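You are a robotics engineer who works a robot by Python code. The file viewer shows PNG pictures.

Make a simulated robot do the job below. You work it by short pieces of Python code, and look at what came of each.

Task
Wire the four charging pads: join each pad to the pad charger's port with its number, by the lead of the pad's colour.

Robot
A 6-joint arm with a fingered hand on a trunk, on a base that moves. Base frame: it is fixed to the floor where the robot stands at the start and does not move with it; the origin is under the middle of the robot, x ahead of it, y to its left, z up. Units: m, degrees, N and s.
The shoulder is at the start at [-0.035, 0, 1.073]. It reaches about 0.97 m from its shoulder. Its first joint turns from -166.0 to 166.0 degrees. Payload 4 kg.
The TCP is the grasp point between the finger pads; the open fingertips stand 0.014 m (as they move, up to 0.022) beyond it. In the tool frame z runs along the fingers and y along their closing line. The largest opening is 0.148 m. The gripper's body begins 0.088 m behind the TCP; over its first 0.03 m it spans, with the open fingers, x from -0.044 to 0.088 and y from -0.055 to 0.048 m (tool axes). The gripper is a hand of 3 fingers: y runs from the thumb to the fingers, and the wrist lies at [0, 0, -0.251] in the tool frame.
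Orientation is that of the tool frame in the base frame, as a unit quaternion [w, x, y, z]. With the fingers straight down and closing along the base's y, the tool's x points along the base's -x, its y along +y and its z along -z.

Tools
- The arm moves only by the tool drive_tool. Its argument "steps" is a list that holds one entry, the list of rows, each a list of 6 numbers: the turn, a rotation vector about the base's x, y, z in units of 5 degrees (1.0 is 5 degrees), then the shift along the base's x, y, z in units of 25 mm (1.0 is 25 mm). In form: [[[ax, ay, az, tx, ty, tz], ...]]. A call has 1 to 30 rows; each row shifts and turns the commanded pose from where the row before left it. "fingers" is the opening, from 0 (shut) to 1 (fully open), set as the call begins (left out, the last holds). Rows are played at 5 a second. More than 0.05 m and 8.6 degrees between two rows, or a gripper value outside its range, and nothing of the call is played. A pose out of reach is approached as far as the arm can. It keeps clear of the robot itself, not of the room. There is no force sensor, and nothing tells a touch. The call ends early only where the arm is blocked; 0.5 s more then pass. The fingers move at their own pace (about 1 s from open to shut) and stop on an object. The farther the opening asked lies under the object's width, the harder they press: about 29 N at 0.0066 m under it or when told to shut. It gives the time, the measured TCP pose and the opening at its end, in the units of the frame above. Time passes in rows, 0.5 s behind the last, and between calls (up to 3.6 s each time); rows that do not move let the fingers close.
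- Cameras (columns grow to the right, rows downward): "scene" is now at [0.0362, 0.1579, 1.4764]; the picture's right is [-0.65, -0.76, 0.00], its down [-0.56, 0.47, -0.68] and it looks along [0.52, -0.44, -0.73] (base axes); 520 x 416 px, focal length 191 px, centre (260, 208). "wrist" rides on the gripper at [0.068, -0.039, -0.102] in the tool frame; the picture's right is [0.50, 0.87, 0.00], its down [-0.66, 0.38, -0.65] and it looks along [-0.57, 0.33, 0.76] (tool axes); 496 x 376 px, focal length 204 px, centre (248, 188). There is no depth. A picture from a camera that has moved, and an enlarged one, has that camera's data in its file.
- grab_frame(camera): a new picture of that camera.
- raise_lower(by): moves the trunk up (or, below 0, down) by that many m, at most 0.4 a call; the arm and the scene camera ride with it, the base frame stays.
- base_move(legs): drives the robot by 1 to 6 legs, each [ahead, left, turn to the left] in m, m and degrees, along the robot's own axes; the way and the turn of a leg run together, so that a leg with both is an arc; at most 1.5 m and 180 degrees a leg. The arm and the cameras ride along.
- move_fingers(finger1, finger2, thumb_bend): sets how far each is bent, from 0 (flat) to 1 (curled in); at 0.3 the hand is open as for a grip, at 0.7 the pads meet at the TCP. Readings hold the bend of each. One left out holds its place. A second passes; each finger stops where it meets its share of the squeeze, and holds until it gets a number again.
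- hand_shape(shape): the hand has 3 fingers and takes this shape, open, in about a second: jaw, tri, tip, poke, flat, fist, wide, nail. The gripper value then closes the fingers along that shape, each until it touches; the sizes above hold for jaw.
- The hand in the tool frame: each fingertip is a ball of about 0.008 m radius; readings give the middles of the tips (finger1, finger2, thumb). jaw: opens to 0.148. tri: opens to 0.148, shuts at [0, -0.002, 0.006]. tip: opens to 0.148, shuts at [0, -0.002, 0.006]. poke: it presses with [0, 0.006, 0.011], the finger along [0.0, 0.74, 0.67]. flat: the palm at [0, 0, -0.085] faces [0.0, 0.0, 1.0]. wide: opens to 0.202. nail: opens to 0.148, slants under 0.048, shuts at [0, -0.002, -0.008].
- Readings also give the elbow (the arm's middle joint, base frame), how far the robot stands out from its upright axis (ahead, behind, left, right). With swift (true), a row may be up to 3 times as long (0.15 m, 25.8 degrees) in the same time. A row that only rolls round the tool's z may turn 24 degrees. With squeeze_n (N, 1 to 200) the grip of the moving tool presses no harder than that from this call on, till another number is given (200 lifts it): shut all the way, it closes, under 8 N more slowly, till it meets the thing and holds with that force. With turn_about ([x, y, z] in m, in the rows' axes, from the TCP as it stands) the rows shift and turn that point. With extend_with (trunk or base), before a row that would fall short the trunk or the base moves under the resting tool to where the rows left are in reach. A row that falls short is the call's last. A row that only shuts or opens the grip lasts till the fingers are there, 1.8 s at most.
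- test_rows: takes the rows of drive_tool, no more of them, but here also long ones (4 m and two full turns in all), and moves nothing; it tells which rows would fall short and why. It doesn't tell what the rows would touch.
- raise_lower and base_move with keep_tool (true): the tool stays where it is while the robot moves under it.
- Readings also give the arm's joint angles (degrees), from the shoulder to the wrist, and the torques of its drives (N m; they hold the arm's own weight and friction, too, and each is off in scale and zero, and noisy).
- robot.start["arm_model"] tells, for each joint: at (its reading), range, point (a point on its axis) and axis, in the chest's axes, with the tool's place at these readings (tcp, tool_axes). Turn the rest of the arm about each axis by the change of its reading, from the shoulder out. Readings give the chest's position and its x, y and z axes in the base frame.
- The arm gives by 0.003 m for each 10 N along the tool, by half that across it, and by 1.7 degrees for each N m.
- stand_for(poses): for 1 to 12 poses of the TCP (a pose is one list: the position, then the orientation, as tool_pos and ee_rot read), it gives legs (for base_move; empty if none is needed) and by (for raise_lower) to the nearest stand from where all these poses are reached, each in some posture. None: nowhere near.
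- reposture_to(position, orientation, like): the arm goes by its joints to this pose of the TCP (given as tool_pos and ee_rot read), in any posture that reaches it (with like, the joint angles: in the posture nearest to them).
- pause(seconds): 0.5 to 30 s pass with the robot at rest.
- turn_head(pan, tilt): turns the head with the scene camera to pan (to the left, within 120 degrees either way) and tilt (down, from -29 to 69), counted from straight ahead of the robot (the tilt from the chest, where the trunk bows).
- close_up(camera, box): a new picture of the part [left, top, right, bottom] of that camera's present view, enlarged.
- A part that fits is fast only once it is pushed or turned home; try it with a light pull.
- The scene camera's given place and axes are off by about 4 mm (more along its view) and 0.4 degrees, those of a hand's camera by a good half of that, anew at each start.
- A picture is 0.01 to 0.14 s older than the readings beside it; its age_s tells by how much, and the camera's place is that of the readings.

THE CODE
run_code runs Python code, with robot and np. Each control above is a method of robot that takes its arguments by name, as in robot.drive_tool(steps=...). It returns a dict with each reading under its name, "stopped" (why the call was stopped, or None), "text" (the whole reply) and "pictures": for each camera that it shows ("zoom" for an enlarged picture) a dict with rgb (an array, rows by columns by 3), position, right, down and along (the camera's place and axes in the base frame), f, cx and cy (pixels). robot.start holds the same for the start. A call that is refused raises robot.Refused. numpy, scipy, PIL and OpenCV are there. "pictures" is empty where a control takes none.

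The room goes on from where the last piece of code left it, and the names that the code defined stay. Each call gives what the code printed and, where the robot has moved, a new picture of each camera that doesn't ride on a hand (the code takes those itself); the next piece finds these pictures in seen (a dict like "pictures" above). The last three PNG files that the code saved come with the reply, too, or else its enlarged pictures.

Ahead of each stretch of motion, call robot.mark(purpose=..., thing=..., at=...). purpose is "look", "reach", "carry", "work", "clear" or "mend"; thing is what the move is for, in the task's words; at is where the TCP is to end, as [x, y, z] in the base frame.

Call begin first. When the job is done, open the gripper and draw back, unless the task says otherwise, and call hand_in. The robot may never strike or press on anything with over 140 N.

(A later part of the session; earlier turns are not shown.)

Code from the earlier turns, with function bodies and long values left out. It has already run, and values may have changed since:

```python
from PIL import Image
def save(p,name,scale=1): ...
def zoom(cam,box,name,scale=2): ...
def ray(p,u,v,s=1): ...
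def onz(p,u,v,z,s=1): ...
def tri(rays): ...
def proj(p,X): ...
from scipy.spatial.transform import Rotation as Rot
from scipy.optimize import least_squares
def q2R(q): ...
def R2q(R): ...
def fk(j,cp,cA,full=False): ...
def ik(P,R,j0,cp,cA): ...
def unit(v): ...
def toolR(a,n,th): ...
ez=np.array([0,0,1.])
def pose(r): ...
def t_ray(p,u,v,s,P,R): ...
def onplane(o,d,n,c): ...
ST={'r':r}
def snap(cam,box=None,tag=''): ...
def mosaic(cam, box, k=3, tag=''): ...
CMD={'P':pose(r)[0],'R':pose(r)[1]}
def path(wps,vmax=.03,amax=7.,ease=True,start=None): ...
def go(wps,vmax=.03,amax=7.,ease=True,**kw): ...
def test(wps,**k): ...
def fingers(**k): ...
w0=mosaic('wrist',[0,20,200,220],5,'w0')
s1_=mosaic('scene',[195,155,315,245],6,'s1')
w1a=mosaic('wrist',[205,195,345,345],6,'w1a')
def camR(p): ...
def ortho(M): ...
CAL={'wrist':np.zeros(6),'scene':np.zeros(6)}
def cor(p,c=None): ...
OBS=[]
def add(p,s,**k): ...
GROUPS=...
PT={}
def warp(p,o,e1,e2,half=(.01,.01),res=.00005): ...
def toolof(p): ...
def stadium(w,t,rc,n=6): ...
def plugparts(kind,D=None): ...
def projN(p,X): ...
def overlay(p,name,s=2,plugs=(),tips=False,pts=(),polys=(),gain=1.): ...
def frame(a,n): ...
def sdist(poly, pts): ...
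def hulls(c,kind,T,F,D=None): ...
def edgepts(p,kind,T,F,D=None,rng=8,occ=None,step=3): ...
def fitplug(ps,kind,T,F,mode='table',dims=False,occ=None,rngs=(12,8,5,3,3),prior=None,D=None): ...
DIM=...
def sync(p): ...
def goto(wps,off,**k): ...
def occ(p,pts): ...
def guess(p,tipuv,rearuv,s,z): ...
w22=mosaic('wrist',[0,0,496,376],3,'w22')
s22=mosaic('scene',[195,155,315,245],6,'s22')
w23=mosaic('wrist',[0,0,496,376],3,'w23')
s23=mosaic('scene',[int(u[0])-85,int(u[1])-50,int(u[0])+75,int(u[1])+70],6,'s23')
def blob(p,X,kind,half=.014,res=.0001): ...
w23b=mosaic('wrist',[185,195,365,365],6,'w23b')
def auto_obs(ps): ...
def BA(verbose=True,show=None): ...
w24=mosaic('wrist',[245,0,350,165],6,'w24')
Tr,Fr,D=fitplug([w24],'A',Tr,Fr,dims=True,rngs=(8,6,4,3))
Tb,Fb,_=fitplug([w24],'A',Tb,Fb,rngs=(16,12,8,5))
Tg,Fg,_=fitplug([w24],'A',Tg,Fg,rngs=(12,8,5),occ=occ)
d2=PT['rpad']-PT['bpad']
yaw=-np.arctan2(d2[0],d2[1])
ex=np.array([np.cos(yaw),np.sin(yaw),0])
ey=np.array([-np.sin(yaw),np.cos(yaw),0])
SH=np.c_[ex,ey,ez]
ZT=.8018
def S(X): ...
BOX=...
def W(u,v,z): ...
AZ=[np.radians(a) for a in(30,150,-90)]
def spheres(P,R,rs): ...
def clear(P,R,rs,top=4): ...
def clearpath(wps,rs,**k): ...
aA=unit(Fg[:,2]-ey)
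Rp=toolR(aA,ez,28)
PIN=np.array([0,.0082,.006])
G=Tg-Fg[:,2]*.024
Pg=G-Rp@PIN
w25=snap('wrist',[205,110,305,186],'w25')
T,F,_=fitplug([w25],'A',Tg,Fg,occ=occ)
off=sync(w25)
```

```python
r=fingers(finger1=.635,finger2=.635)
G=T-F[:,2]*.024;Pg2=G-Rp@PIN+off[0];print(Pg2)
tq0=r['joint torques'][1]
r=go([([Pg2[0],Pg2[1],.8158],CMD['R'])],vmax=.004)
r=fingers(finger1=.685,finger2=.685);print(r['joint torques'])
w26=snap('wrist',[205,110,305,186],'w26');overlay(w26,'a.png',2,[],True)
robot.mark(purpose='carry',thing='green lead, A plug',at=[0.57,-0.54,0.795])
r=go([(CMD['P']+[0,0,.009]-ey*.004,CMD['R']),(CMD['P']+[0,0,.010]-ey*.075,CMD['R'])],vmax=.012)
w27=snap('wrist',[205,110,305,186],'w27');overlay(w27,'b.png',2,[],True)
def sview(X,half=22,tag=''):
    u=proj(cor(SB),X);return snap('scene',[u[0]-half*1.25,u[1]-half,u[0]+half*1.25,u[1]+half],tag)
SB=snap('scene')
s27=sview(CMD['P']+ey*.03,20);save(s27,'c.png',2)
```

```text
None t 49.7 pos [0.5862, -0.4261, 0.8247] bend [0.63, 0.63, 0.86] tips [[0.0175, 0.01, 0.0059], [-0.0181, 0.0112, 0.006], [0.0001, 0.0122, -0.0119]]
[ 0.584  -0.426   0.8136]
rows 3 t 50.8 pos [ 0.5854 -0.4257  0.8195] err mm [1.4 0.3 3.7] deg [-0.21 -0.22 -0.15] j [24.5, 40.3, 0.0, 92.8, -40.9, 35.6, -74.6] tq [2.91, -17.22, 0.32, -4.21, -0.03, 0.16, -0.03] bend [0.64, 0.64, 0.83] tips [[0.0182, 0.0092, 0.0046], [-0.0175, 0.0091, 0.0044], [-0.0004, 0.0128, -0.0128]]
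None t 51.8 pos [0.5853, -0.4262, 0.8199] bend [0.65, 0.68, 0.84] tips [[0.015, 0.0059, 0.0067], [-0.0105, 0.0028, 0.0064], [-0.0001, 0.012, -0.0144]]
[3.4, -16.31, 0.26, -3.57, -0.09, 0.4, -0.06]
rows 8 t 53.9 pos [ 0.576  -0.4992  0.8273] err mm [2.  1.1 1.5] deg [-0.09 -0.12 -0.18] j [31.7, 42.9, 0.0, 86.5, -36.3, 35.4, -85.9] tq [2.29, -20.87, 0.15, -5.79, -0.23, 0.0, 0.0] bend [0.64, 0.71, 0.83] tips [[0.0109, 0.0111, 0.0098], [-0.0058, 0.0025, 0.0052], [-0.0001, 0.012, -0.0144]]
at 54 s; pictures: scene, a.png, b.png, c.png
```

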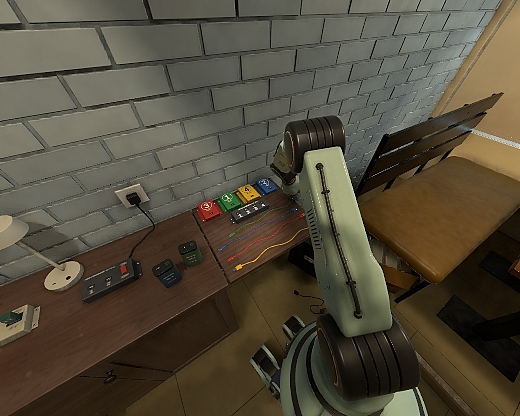

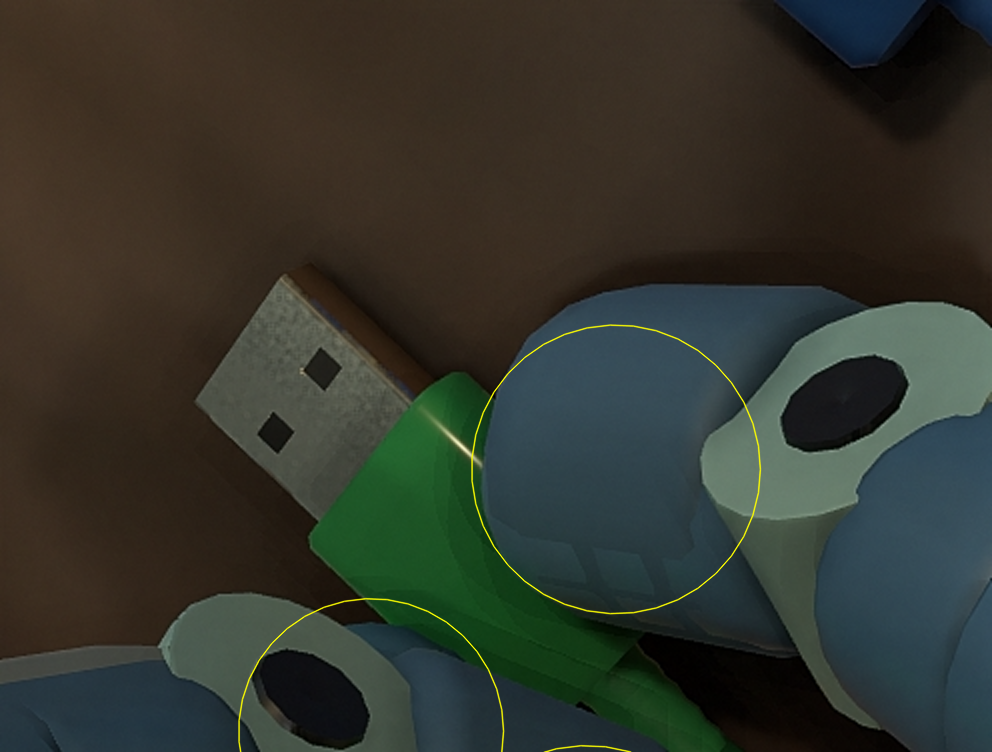

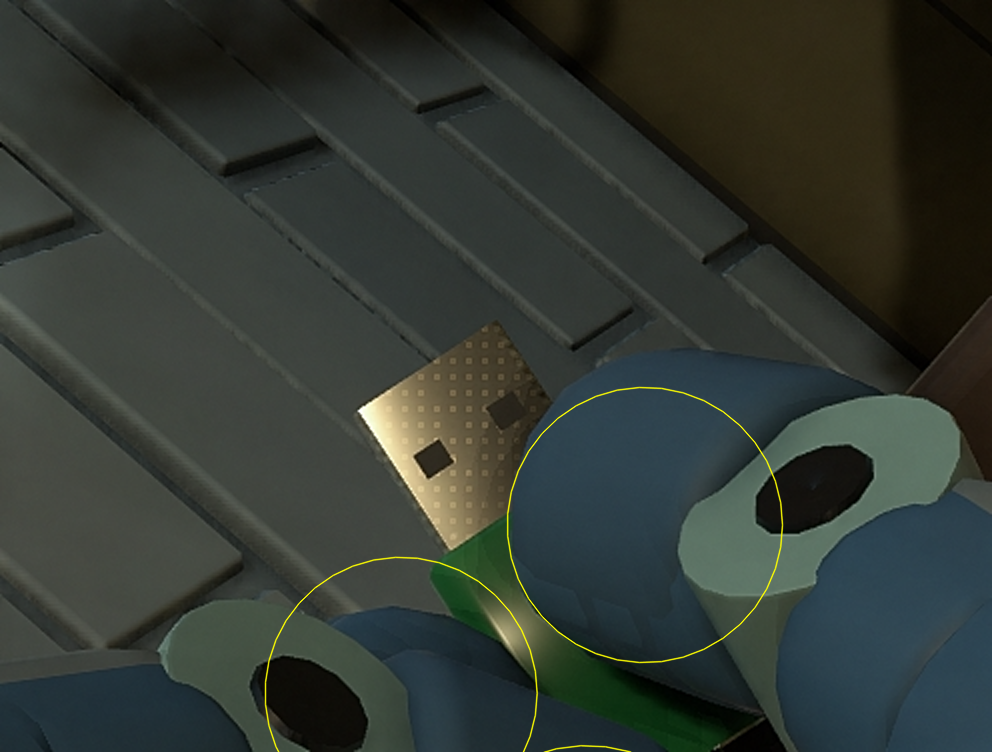

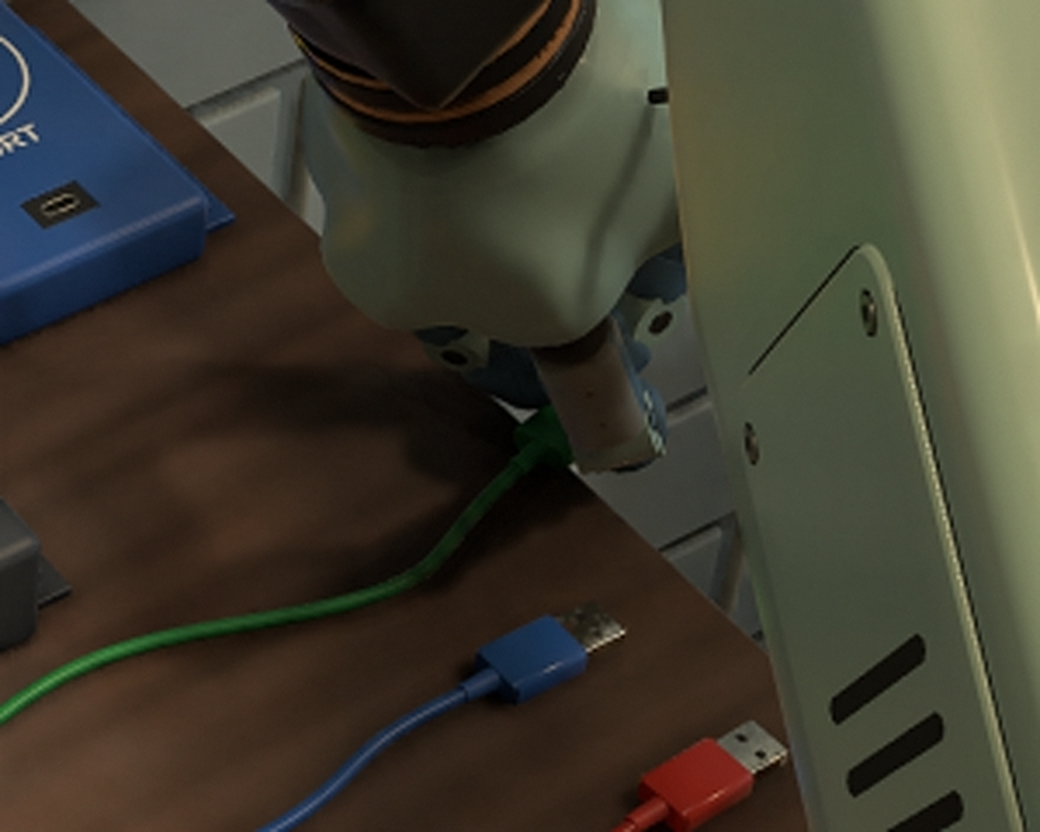

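```python
wps=[(CMD['P']-ey*.02-ez*.004,CMD['R']),(CMD['P']-ey*.040-ez*.017,CMD['R'])]
print(clearpath(wps,[.024,.024,-.012],vmax=.01))
r=go(wps,vmax=.01)
r=fingers(finger1=.6,finger2=.6)
w28=mosaic('wrist',[150,80,400,270],4,'w28');overlay(w28,'a.png',1,[],True)
s28=sview(CMD['P']+ey*.03,20);save(s28,'b.png',2)
s29=mosaic('scene',[185,165,335,285],6,'s29');save(s29,'c.png',1.2)
```

```text
[(np.float64(7.0), 'tip1', 'shelf', 0), (np.float64(9.8), 'cap1', 'shelf', 1), (np.float64(13.4), 'cap1', 'shelf', 2)]
rows 5 t 55.9 pos [ 0.5684 -0.5397  0.8081] err mm [-0.2  0.2 -0.7] deg [-0.09 -0.12 -0.18] j [35.1, 47.2, 0.0, 81.5, -34.9, 34.3, -90.4] tq [3.09, -21.76, 0.19, -5.93, -0.35, -0.16, 0.02] bend [0.68, 0.65, 0.82] tips [[0.0076, 0.0074, 0.009], [-0.0126, 0.0039, 0.0096], [0.0, 0.0126, -0.0139]]
None t 57.1 pos [0.5682, -0.5397, 0.8079] bend [0.6, 0.6, 0.83] tips [[0.0229, 0.0129, 0.0058], [-0.0227, 0.0136, 0.0058], [-0.0007, 0.0123, -0.0138]]
at 58 s; pictures: scene, a.png, b.png, c.png
```

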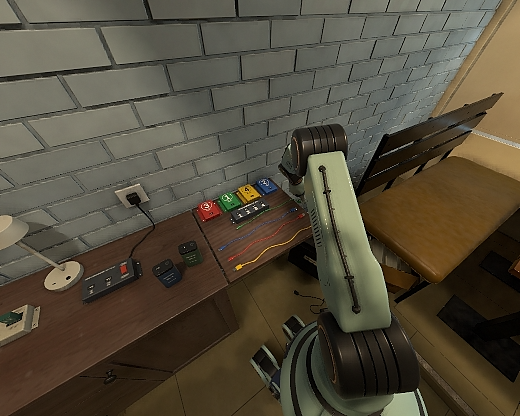

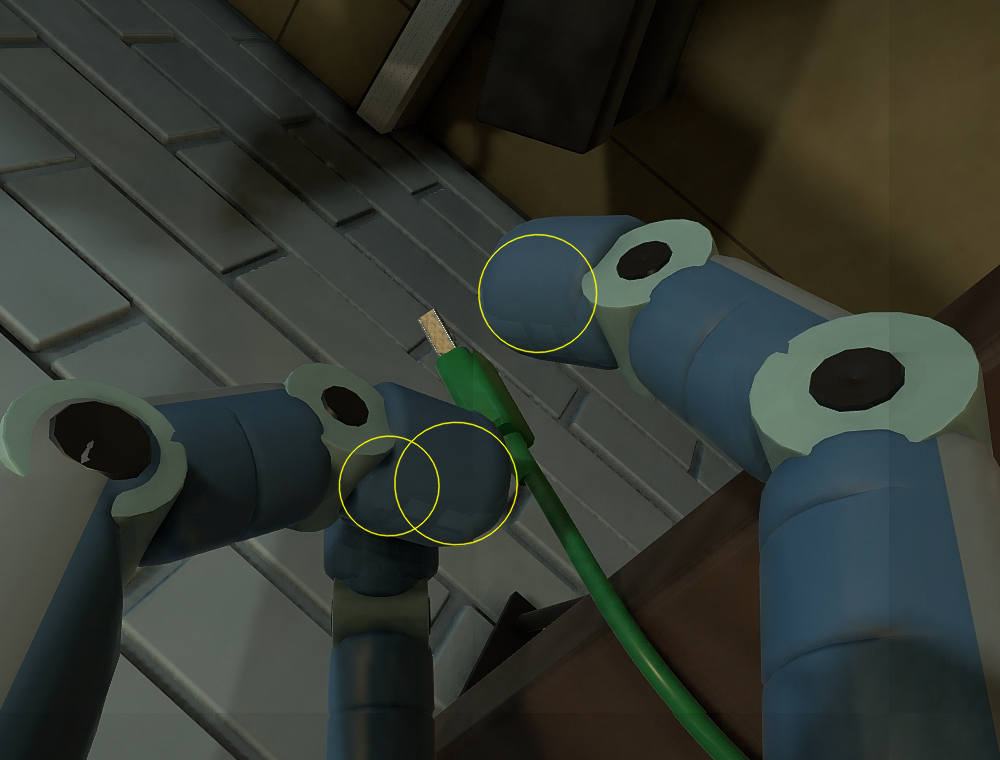

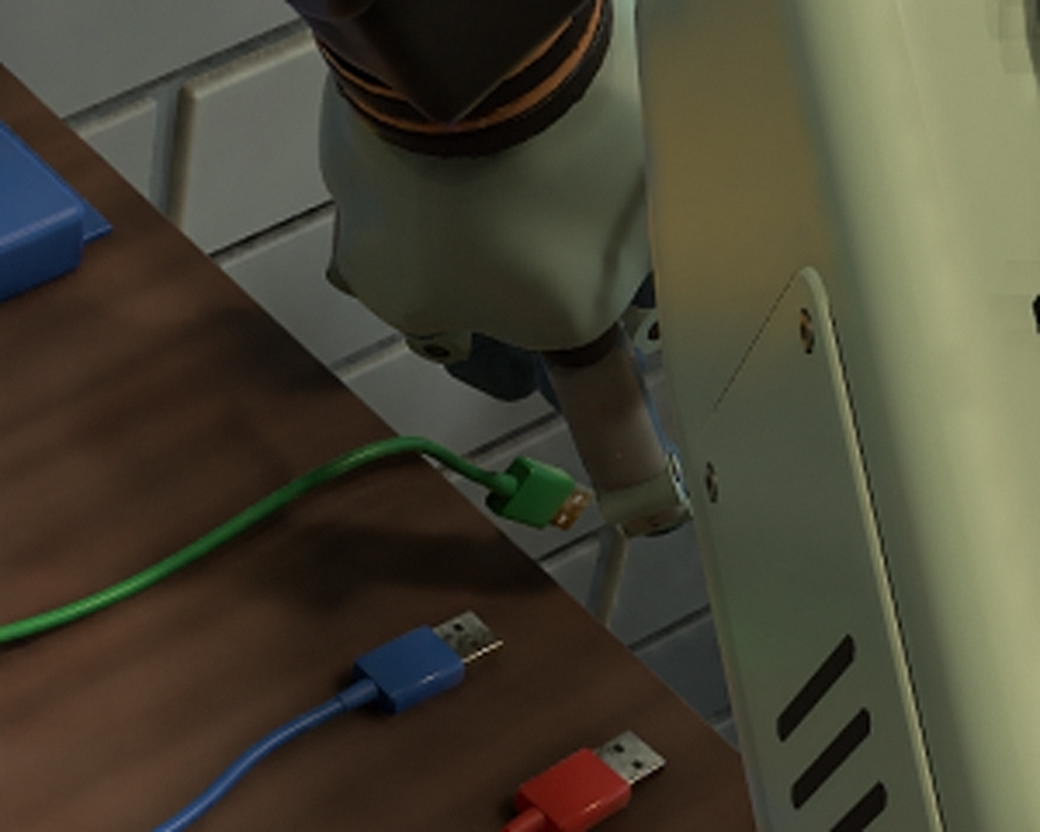

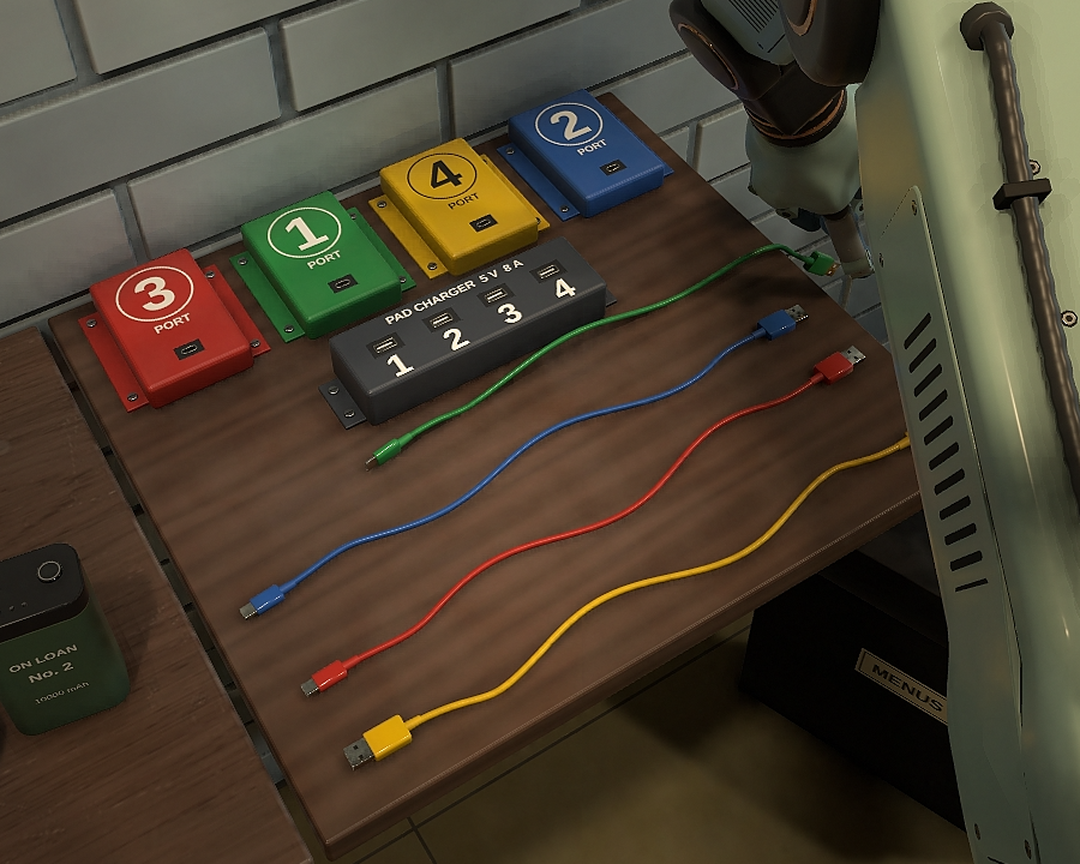

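```python
w30=snap('wrist',[232,145,314,207],'w30');s30=sview(CMD['P']-ez*.025,9)
TOOL=toolof(w30);OCCF=[0,1,2]
tip,e=tri([ray(cor(w28),427,314,1),ray(cor(s28),577,511,2)]);print(tip,e)
rear,e=tri([ray(cor(w28),512,437,1),ray(cor(s28),508,484,2)]);print(rear,e,np.linalg.norm(tip-rear))
a=unit(tip-rear);o,d=ray(cor(w28),470,380,1);n=np.cross(a,d);n*=np.sign(n[2]);F=frame(a,n);print(F)
T,F,_=fitplug([w30,s30],'A',tip,F,mode='free',occ=lambda p,x:occ(p,x) if p['cam']=='wrist' else np.zeros(len(x),bool))
overlay(w30,'a.png',2,[('A',T,F)],gain=1.5);overlay(s30,'b.png',2,[('A',T,F)],gain=1.5)
print('S',S(T),SH.T@F)
```

```text
[ 0.581  -0.5529  0.7442] [0.00254384875765161, 0.0025438487576517365]
[ 0.5798 -0.5206  0.7742] [0.0009424394194228991, 0.0009424394194229609] 0.044129833969775385
[[ 0.6107  0.7914  0.0285]
 [ 0.5519 -0.3995 -0.732 ]
 [-0.5679  0.4628 -0.6807]]
fit [ 0.5809 -0.5527  0.7436] a [ 0.0087 -0.7579 -0.6524] n [ 0.7961 -0.3895  0.4632] med res 0.38 n 130 
S [ 0.6493 -0.4704  0.7436] [[ 0.53    0.8409  0.1096]
 [ 0.5993 -0.28   -0.7499]
 [-0.5999  0.4632 -0.6524]]
at 58 s; pictures: a.png, b.png
```

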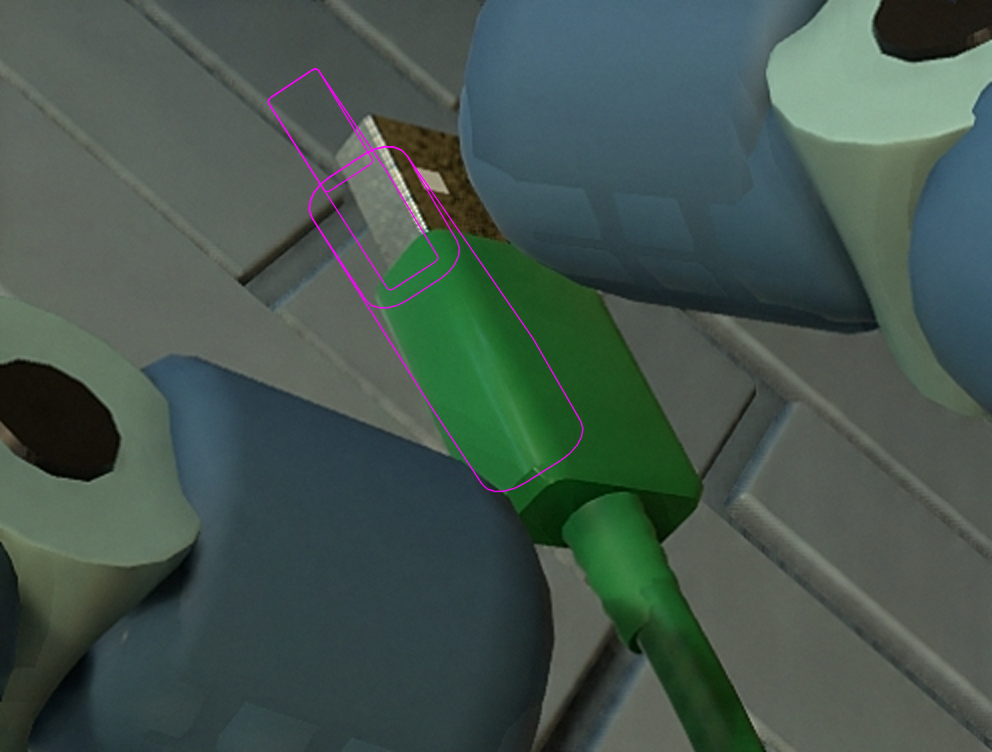

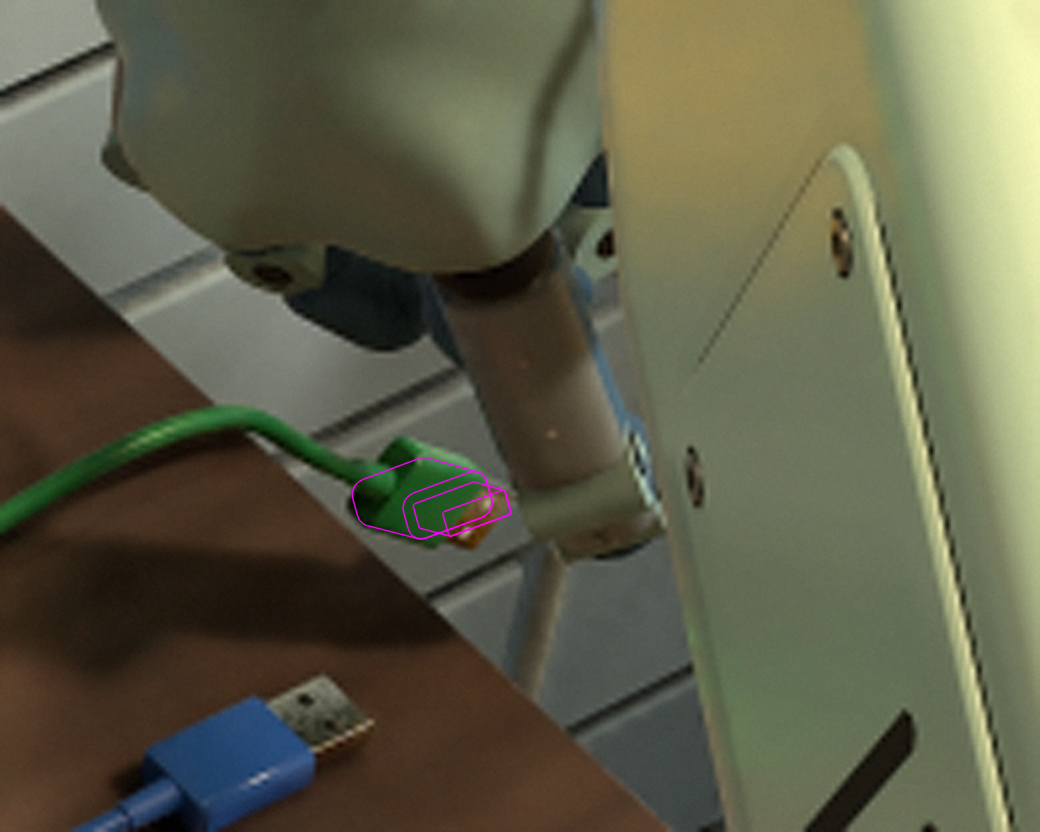

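```python
w31=snap('wrist',[232,145,314,207],'w31');s31=sview(CMD['P']-ez*.025,9)
print(np.abs(w31['rgb'].astype(int)-w30['rgb']).mean(),robot.grab_frame(camera='wrist')['text'])
save(w31,'a.png',2);c=s31['rgb'][170:310,140:315];Image.fromarray(np.clip(c*1.6,0,255).astype(np.uint8)).resize((1050,840),Image.BICUBIC).save('b.png')
```

```text
8.179523063944178 taken
at 58 s; pictures: a.png, b.png
```

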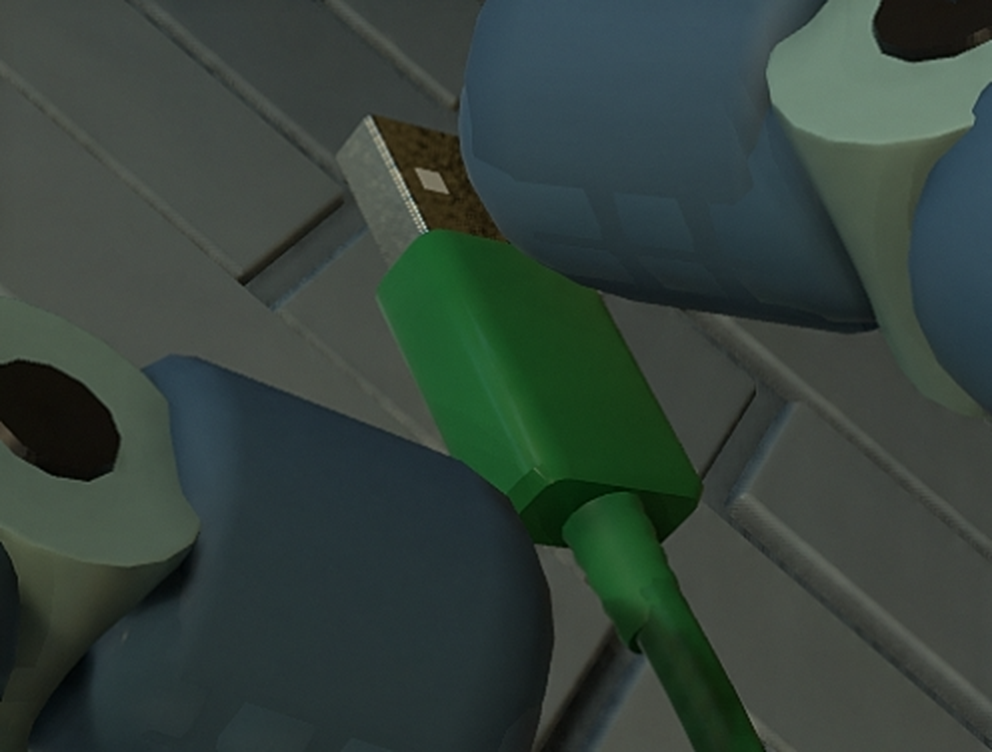

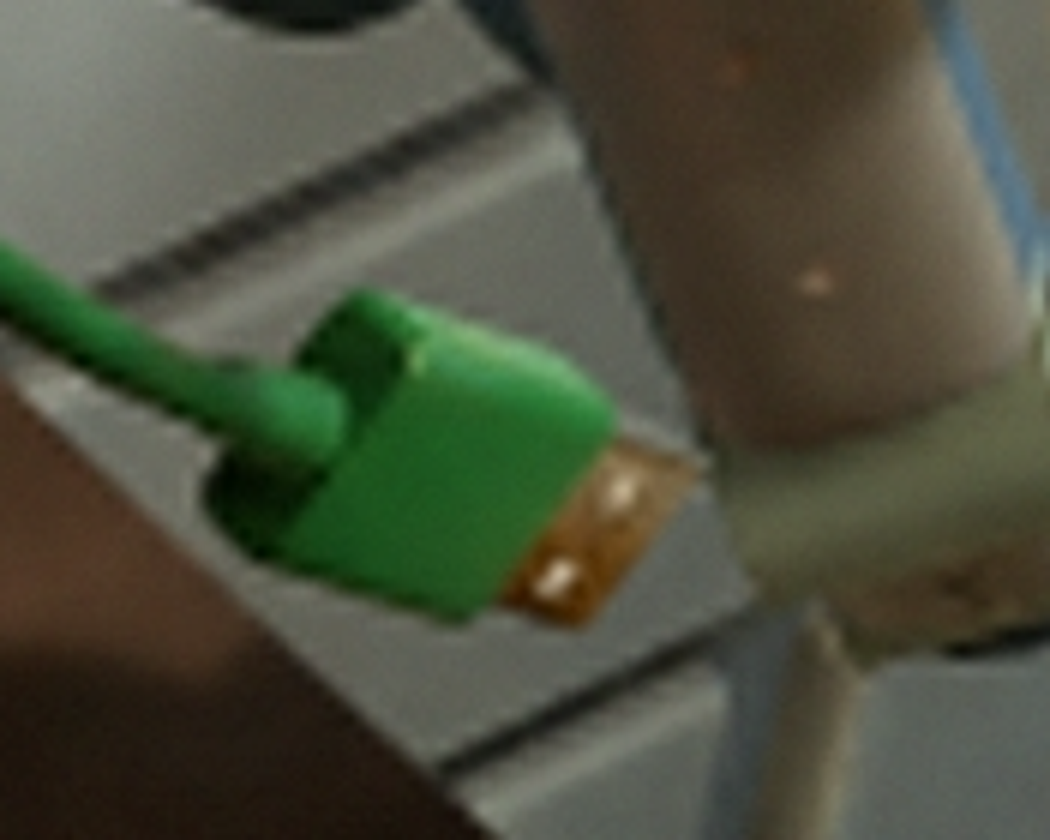

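```python
def fitpts(obs,T,F):
    # obs: (picture, uv, point in the plug's frame); camera place noise is left to the residual
    def f(x):
        T2=T+x[:3];F2=Rot.from_rotvec(x[3:]).as_matrix()@F;o=[]
        for p,uv,X in obs:
            c=cor(p);Xw=T2+F2@np.array(X);o+=list((projN(c,Xw)-uv)/c['f']*np.linalg.norm(Xw-c['position'])*1000*(1 if p['cam']=='wrist' else .4))
        return np.r_[o,x[3:]*.01]
    s=least_squares(f,np.zeros(6),x_scale=[.001]*3+[.05]*3);T2=T+s.x[:3];F2=Rot.from_rotvec(s.x[3:]).as_matrix()@F
    print('pts fit',T2,'a',F2[:,2],'n',F2[:,1],'res mm',s.fun[:-3].round(1));return T2,F2
sc=lambda u,v:np.array([140+u/6,170+v/6])
# n is the light-holed (insulator) face from here on; b = n x a
F0=frame([0,-.7,-.7],[-1,0,0]);print(F0)
sb=np.sign(F0[2,0])
obs=[(w31,np.array([372,116])/2,[sb*.0058,.0022,0]),(w31,np.array([336,155])/2,[sb*.0058,-.0022,0]),(w31,np.array([603,515])/2,[0,0,-.0325]),(w31,np.array([426,233])/2,[sb*.0058,.0022,-.0122]) ,(w31,np.array([698,492])/2,[-sb*.007,.0033,-.0325]),
(s31,sc(705,465),[sb*.0058,.0022,0]),(s31,sc(580,630),[-sb*.0058,.0022,0]),(s31,sc(305,420),[0,0,-.0325])]
del obs[3]
T,F=fitpts(obs,T,F0)
wocc=lambda p,x:occ(p,x) if p['cam']=='wrist' else np.zeros(len(x),bool)
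T,F,_=fitplug([w31,s31],'A',T,F,mode='free',occ=wocc,rngs=(6,4,3))
overlay(w31,'a.png',2,[('A',T,F)],gain=1.5);overlay(s31,'b.png',2,[('A',T,F)],gain=1.5)
print('S',S(T),SH.T@F)
```

```text
[[ 0.     -1.      0.    ]
 [-0.7071  0.     -0.7071]
 [ 0.7071  0.     -0.7071]]
pts fit [ 0.5734 -0.5442  0.7541] a [-0.1295 -0.7643 -0.6317] n [-0.9855  0.1694 -0.003 ] res mm [-0.1 -0.2 -0.2  0.2 -0.4 -0.1  0.4  0.2  0.1  0.2 -0.1  0.1  0.1  0.2]
fit [ 0.573 -0.544  0.755] a [-0.1333 -0.7735 -0.6196] n [-0.9852  0.1712 -0.0018] med res 0.35 n 218 
S [ 0.6404 -0.4628  0.755 ] [[-0.0252 -0.9993 -0.029 ]
 [-0.6191  0.0384 -0.7844]
 [ 0.7849 -0.0018 -0.6196]]
at 58 s; pictures: a.png, b.png
```

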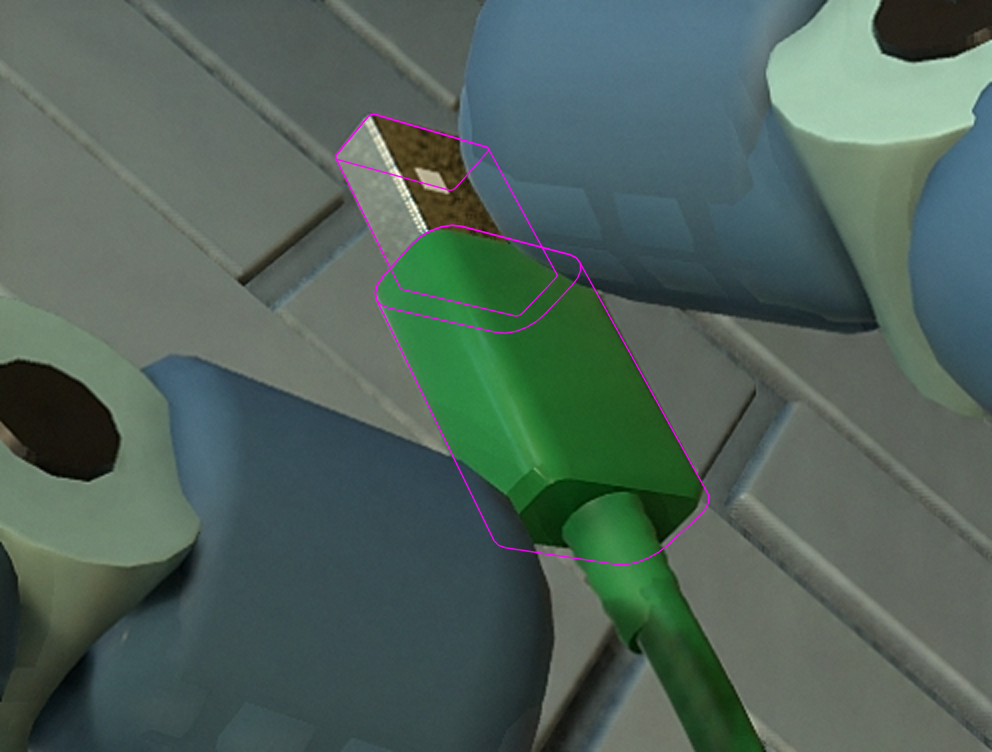

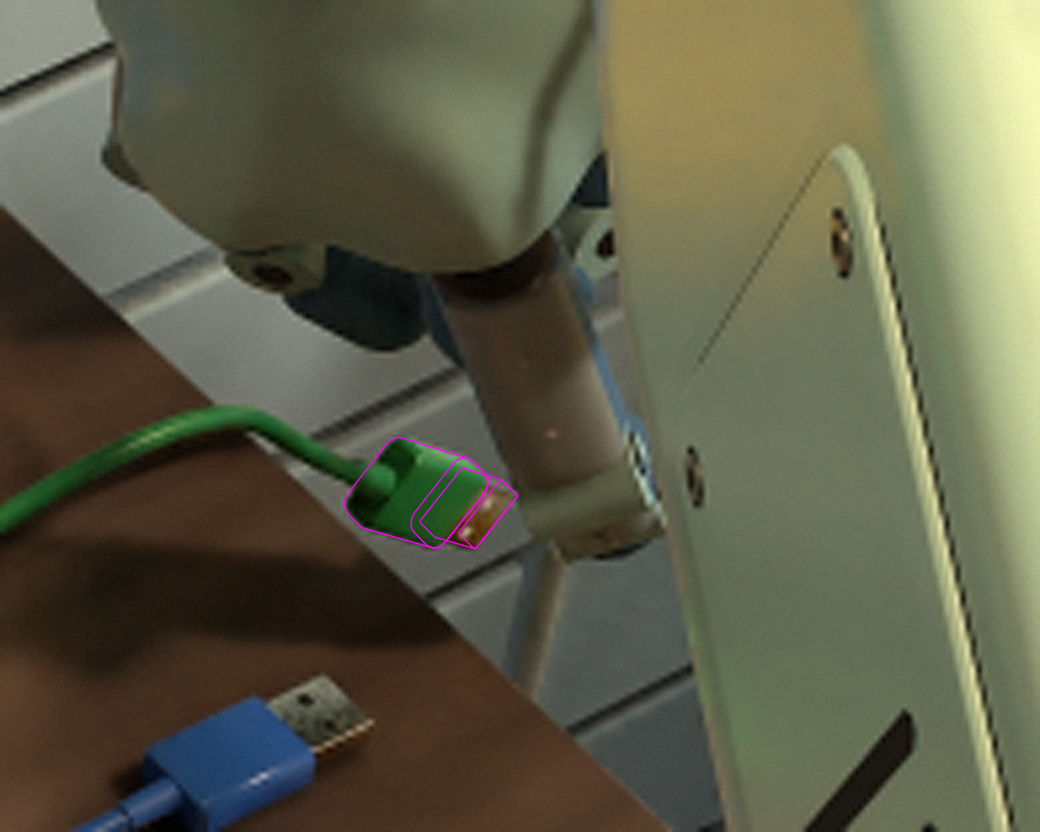

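```python
Th,Fh=T.copy(),F.copy()
def gripR(F,m,top):
    # tool for a plug with axis F[:,2]; the thumb lies on the side 'top', the hand leans m degrees to that side
    return toolR(F[:,2],top,90-m)
for m in (25,30,35,40,45):
    Rg=gripR(Fh,m,Fh[:,0]);Pg=Th-Fh[:,2]*.027-Rg@np.array([0,.005,.006])
    print(m,S(Pg),clear(Pg,Rg,[.022,.022,.03],2),clear(Pg,Rg,[.0125,.0125,.013],2))
print(S(CMD['P']))
```

```text
25 [ 0.6411 -0.4434  0.7794] [(np.float64(-6.2), 'mj0', 'shelf'), (np.float64(-6.1), 'mj1', 'shelf')] [(np.float64(-6.1), 'mj0', 'shelf'), (np.float64(-5.9), 'mj1', 'shelf')]
30 [ 0.641  -0.4441  0.7792] [(np.float64(-3.0), 'l0', 'shelf'), (np.float64(-2.9), 'mj0', 'shelf')] [(np.float64(-2.9), 'mj0', 'shelf'), (np.float64(-2.1), 'mj1', 'shelf')]
35 [ 0.641  -0.4447  0.779 ] [(np.float64(-0.5), 'l0', 'shelf'), (np.float64(0.4), 'mj0', 'shelf')] [(np.float64(0.7), 'mj0', 'shelf'), (np.float64(2.0), 'l0', 'shelf')]
40 [ 0.641  -0.4453  0.7787] [(np.float64(2.2), 'l0', 'shelf'), (np.float64(4.1), 'mj0', 'shelf')] [(np.float64(4.5), 'mj0', 'shelf'), (np.float64(4.8), 'l0', 'shelf')]
45 [ 0.641  -0.4459  0.7783] [(np.float64(5.2), 'l0', 'shelf'), (np.float64(7.9), 'l1', 'shelf')] [(np.float64(7.9), 'l0', 'shelf'), (np.float64(8.5), 'mj0', 'shelf')]
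[ 0.6355 -0.4594  0.8088]
at 58 s; pictures: none, as the robot has not moved
```

```python
robot.mark(purpose='reach',thing='green lead, A plug',at=[0.576,-0.526,0.779])
off=(np.mean([sync(w31)[0],CMD['P']-pose(ST['r'])[0],np.zeros(3)],0),np.eye(3));print(off[0])
Rg=gripR(Fh,34,Fh[:,0]);Pg=Th-Fh[:,2]*.027-Rg@np.array([0,.005,.006])
r=goto([(CMD['P']+[0,0,.002],CMD['R']),(Pg-Rg[:,2]*.022-ey*.004,Rg)],off,vmax=.006,amax=3,fingers=.22)
w32=snap('wrist',[215,125,325,208],'w32');s32=sview(CMD['P']-ez*.025,9)
overlay(w32,'a.png',2,[('A',Th,Fh)],True,gain=1.5);overlay(s32,'b.png',2,[('A',Th,Fh)],gain=1.5)
```

```text
[0.0006 0.     0.0007]
rows 5 t 59.2 pos [ 0.5788 -0.5233  0.8009] err mm [1.6 0.1 0.3] deg [0.06 0.2  0.08] j [36.6, 49.5, 0.0, 74.8, -15.6, 41.0, -104.8] tq [3.38, -23.05, 0.25, -6.64, -0.16, -0.17, -0.06] bend [0.61, 0.61, 0.62] tips [[0.0206, 0.0122, 0.0056], [-0.021, 0.0123, 0.0055], [-0.0004, -0.0243, 0.0056]]
at 59 s; pictures: scene, a.png, b.png
```

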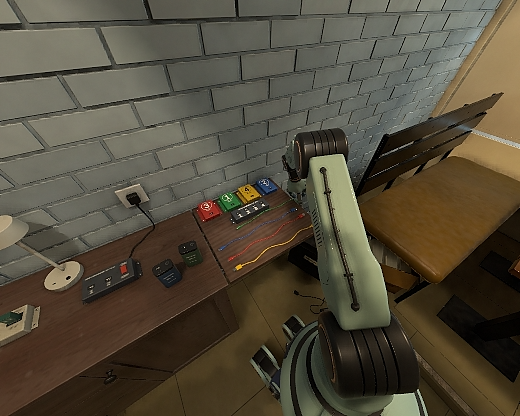

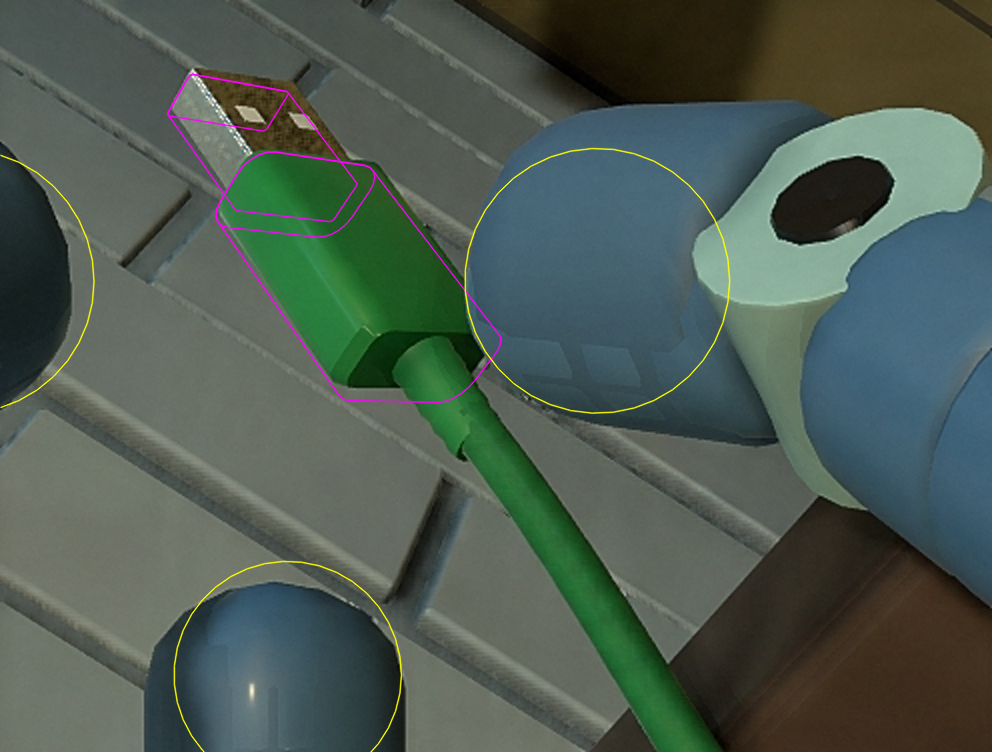

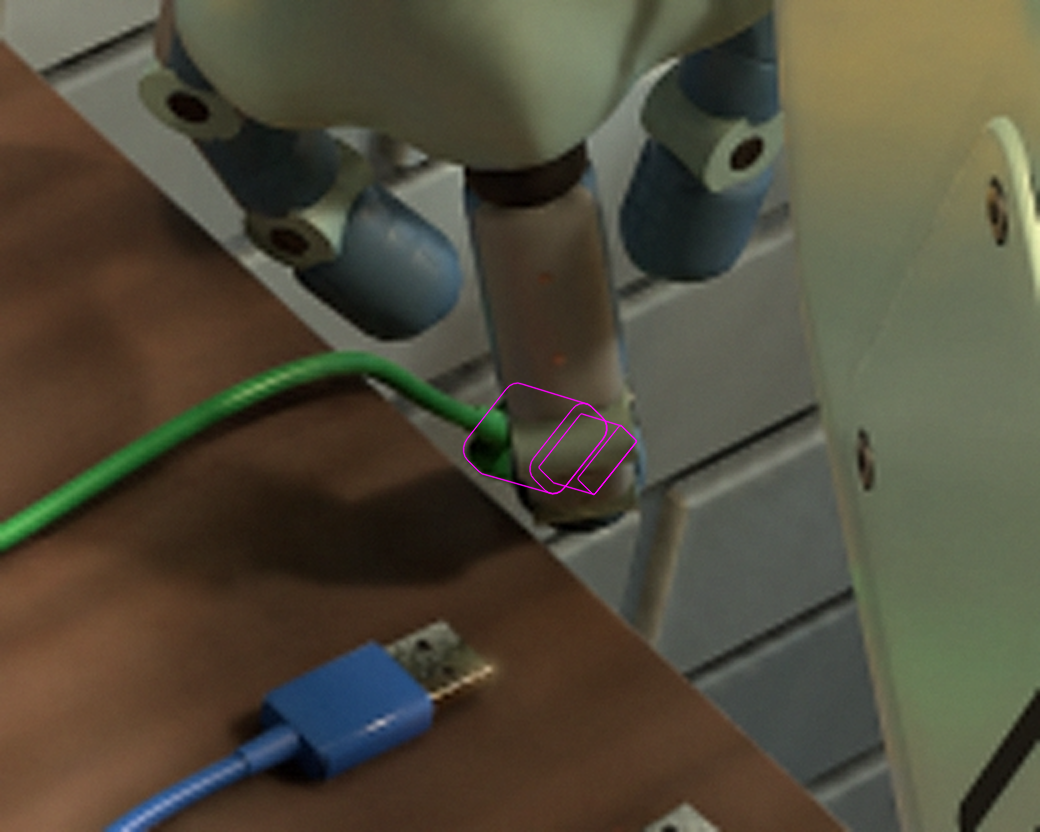

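```python
r=goto([(Pg,Rg)],off,vmax=.008)
w33=snap('wrist',[205,130,315,213],'w33');overlay(w33,'a.png',2,[('A',Th,Fh)],True,gain=1.5)
def grip(v,sq=None,n=1):
    kw={} if sq is None else dict(squeeze_n=sq)
    r=robot.drive_tool(steps=[[[0]*6]*n],fingers=v,**kw);ST['r']=r;print(r['stopped'],'t',r['t'],'pos',r['tool_pos'],'width',r['width'],'bend',r['bend'],'tips',r['fingertips'],'tq',r['joint torques']);return r
r=grip(0,12)
w34=snap('wrist',[205,130,315,213],'w34');overlay(w34,'b.png',2,[],True,gain=1.5)
s34=sview(CMD['P'],9);overlay(s34,'c.png',2,[('A',Th,Fh)],gain=1.5)
```

```text
rows 3 t 60.3 pos [ 0.5763 -0.5271  0.7818] err mm [-0.3 -1.1  2.1] deg [0.32 0.35 0.41] j [36.8, 51.8, 0.0, 73.5, -15.4, 40.2, -105.4] tq [0.79, -18.15, 0.13, -3.46, 0.86, 0.46, 0.2] bend [0.63, 0.61, 0.61] tips [[0.0211, 0.0087, 0.0058], [-0.021, 0.0123, 0.0055], [-0.0004, -0.0243, 0.0056]]
None t 61.8 pos [0.576, -0.5255, 0.7806] width 0.0007 bend [0.69, 0.69, 0.7] tips [[0.0089, 0.0032, 0.0057], [-0.0091, 0.0024, 0.0072], [0.0004, -0.0061, 0.0043]] tq [3.08, -23.25, 0.04, -6.27, -0.26, -0.21, -0.02]
at 62 s; pictures: scene, a.png, b.png, c.png
```

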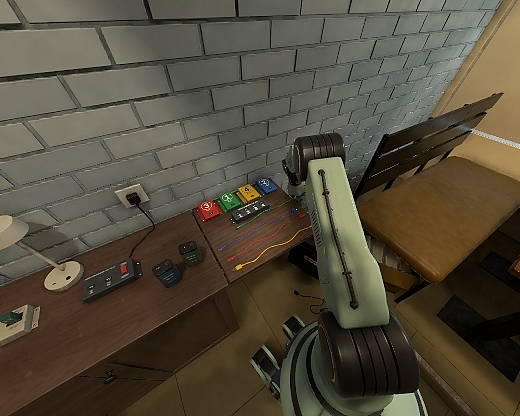

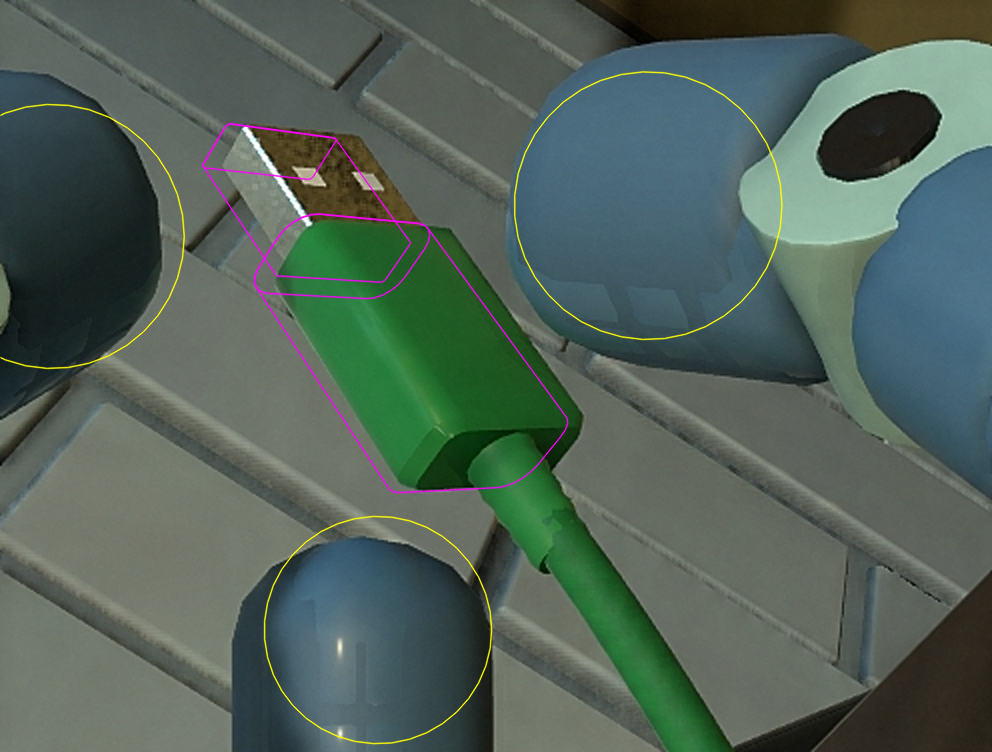

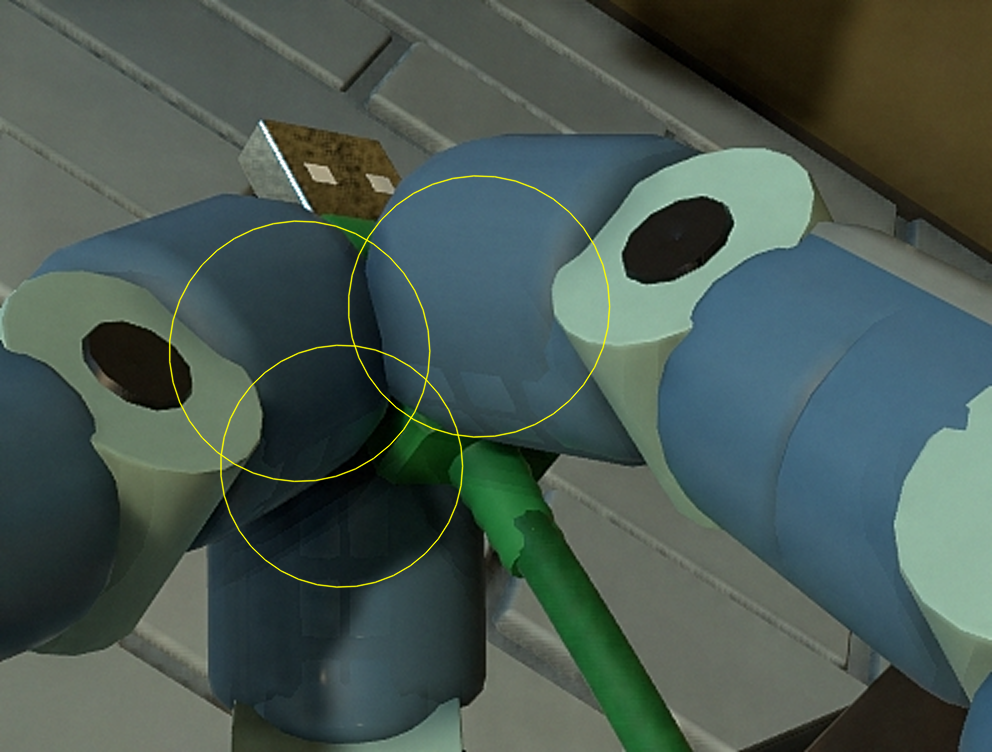

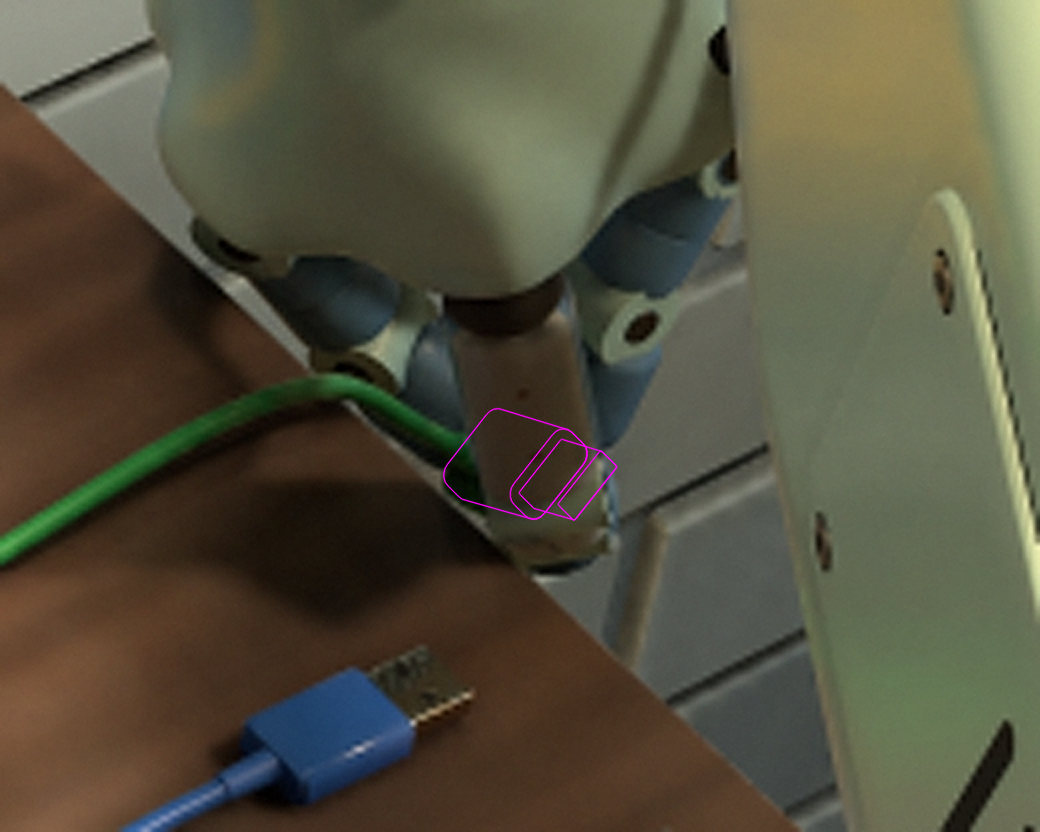

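```python
TOOL=toolof(w33);T3,F3,_=fitplug([w33],'A',Th+ey*.0015,Fh,mode='free',occ=wocc,rngs=(16,10,6,4),prior=lambda T2,F2:(T2-Th)/.001)
P,R=toolof(w33);print('before',R.T@(T3-P),R.T@F3)
sb=1
obs=[(w34,np.array([261,121])/2,[.0058,.0022,0]),(w34,np.array([239,159])/2,[.0058,-.0022,0]),(w34,np.array([376,137])/2,[-.0058,.0022,0]),(w34,np.array([497,466])/2,[0,0,-.0325]),(w34,np.array([310,211])/2,[.0058,.0022,-.0108])][:4]
T4,F4=fitpts(obs,T3,F3)
P,R=toolof(w34);print('after',R.T@(T4-P),R.T@F4)
for t in w34['tips']: print('tip in plug frame',F4.T@(P+R@t-T4)*1000,F3.T@(P+R@t-T3)*1000)
overlay(w34,'a.png',2,[('A',T4,F4)],True,gain=1.5)
```

```text
fit [ 0.5733 -0.5429  0.7524] a [-0.1551 -0.7713 -0.6173] n [-0.9868  0.1499  0.0607] med res 0.39 n 191 
before [-0.001  -0.0072  0.0331] [[-0.0516  0.9984  0.0227]
 [-0.824  -0.0298 -0.5658]
 [-0.5642 -0.0479  0.8243]]
pts fit [ 0.5728 -0.5411  0.7531] a [-0.1831 -0.7458 -0.6406] n [-0.9777  0.206   0.0397] res mm [ 0.2 -0.1 -0.2  0.2  0.  -0.1 -0.  -0. ]
after [ 0.0011 -0.0068  0.0307] [[-0.007   0.9985  0.055 ]
 [-0.8463  0.0233 -0.5322]
 [-0.5327 -0.0503  0.8448]]
tip in plug frame [  4.8167   9.3179 -25.9972] [  4.7092   9.5591 -27.8408]
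tip in plug frame [  4.8214  -8.7485 -25.2934] [  5.6227  -8.4527 -26.564 ]
tip in plug frame [ 13.4928   0.6844 -22.6974] [ 13.7065   1.4968 -24.0006]
at 62 s; pictures: a.png
```

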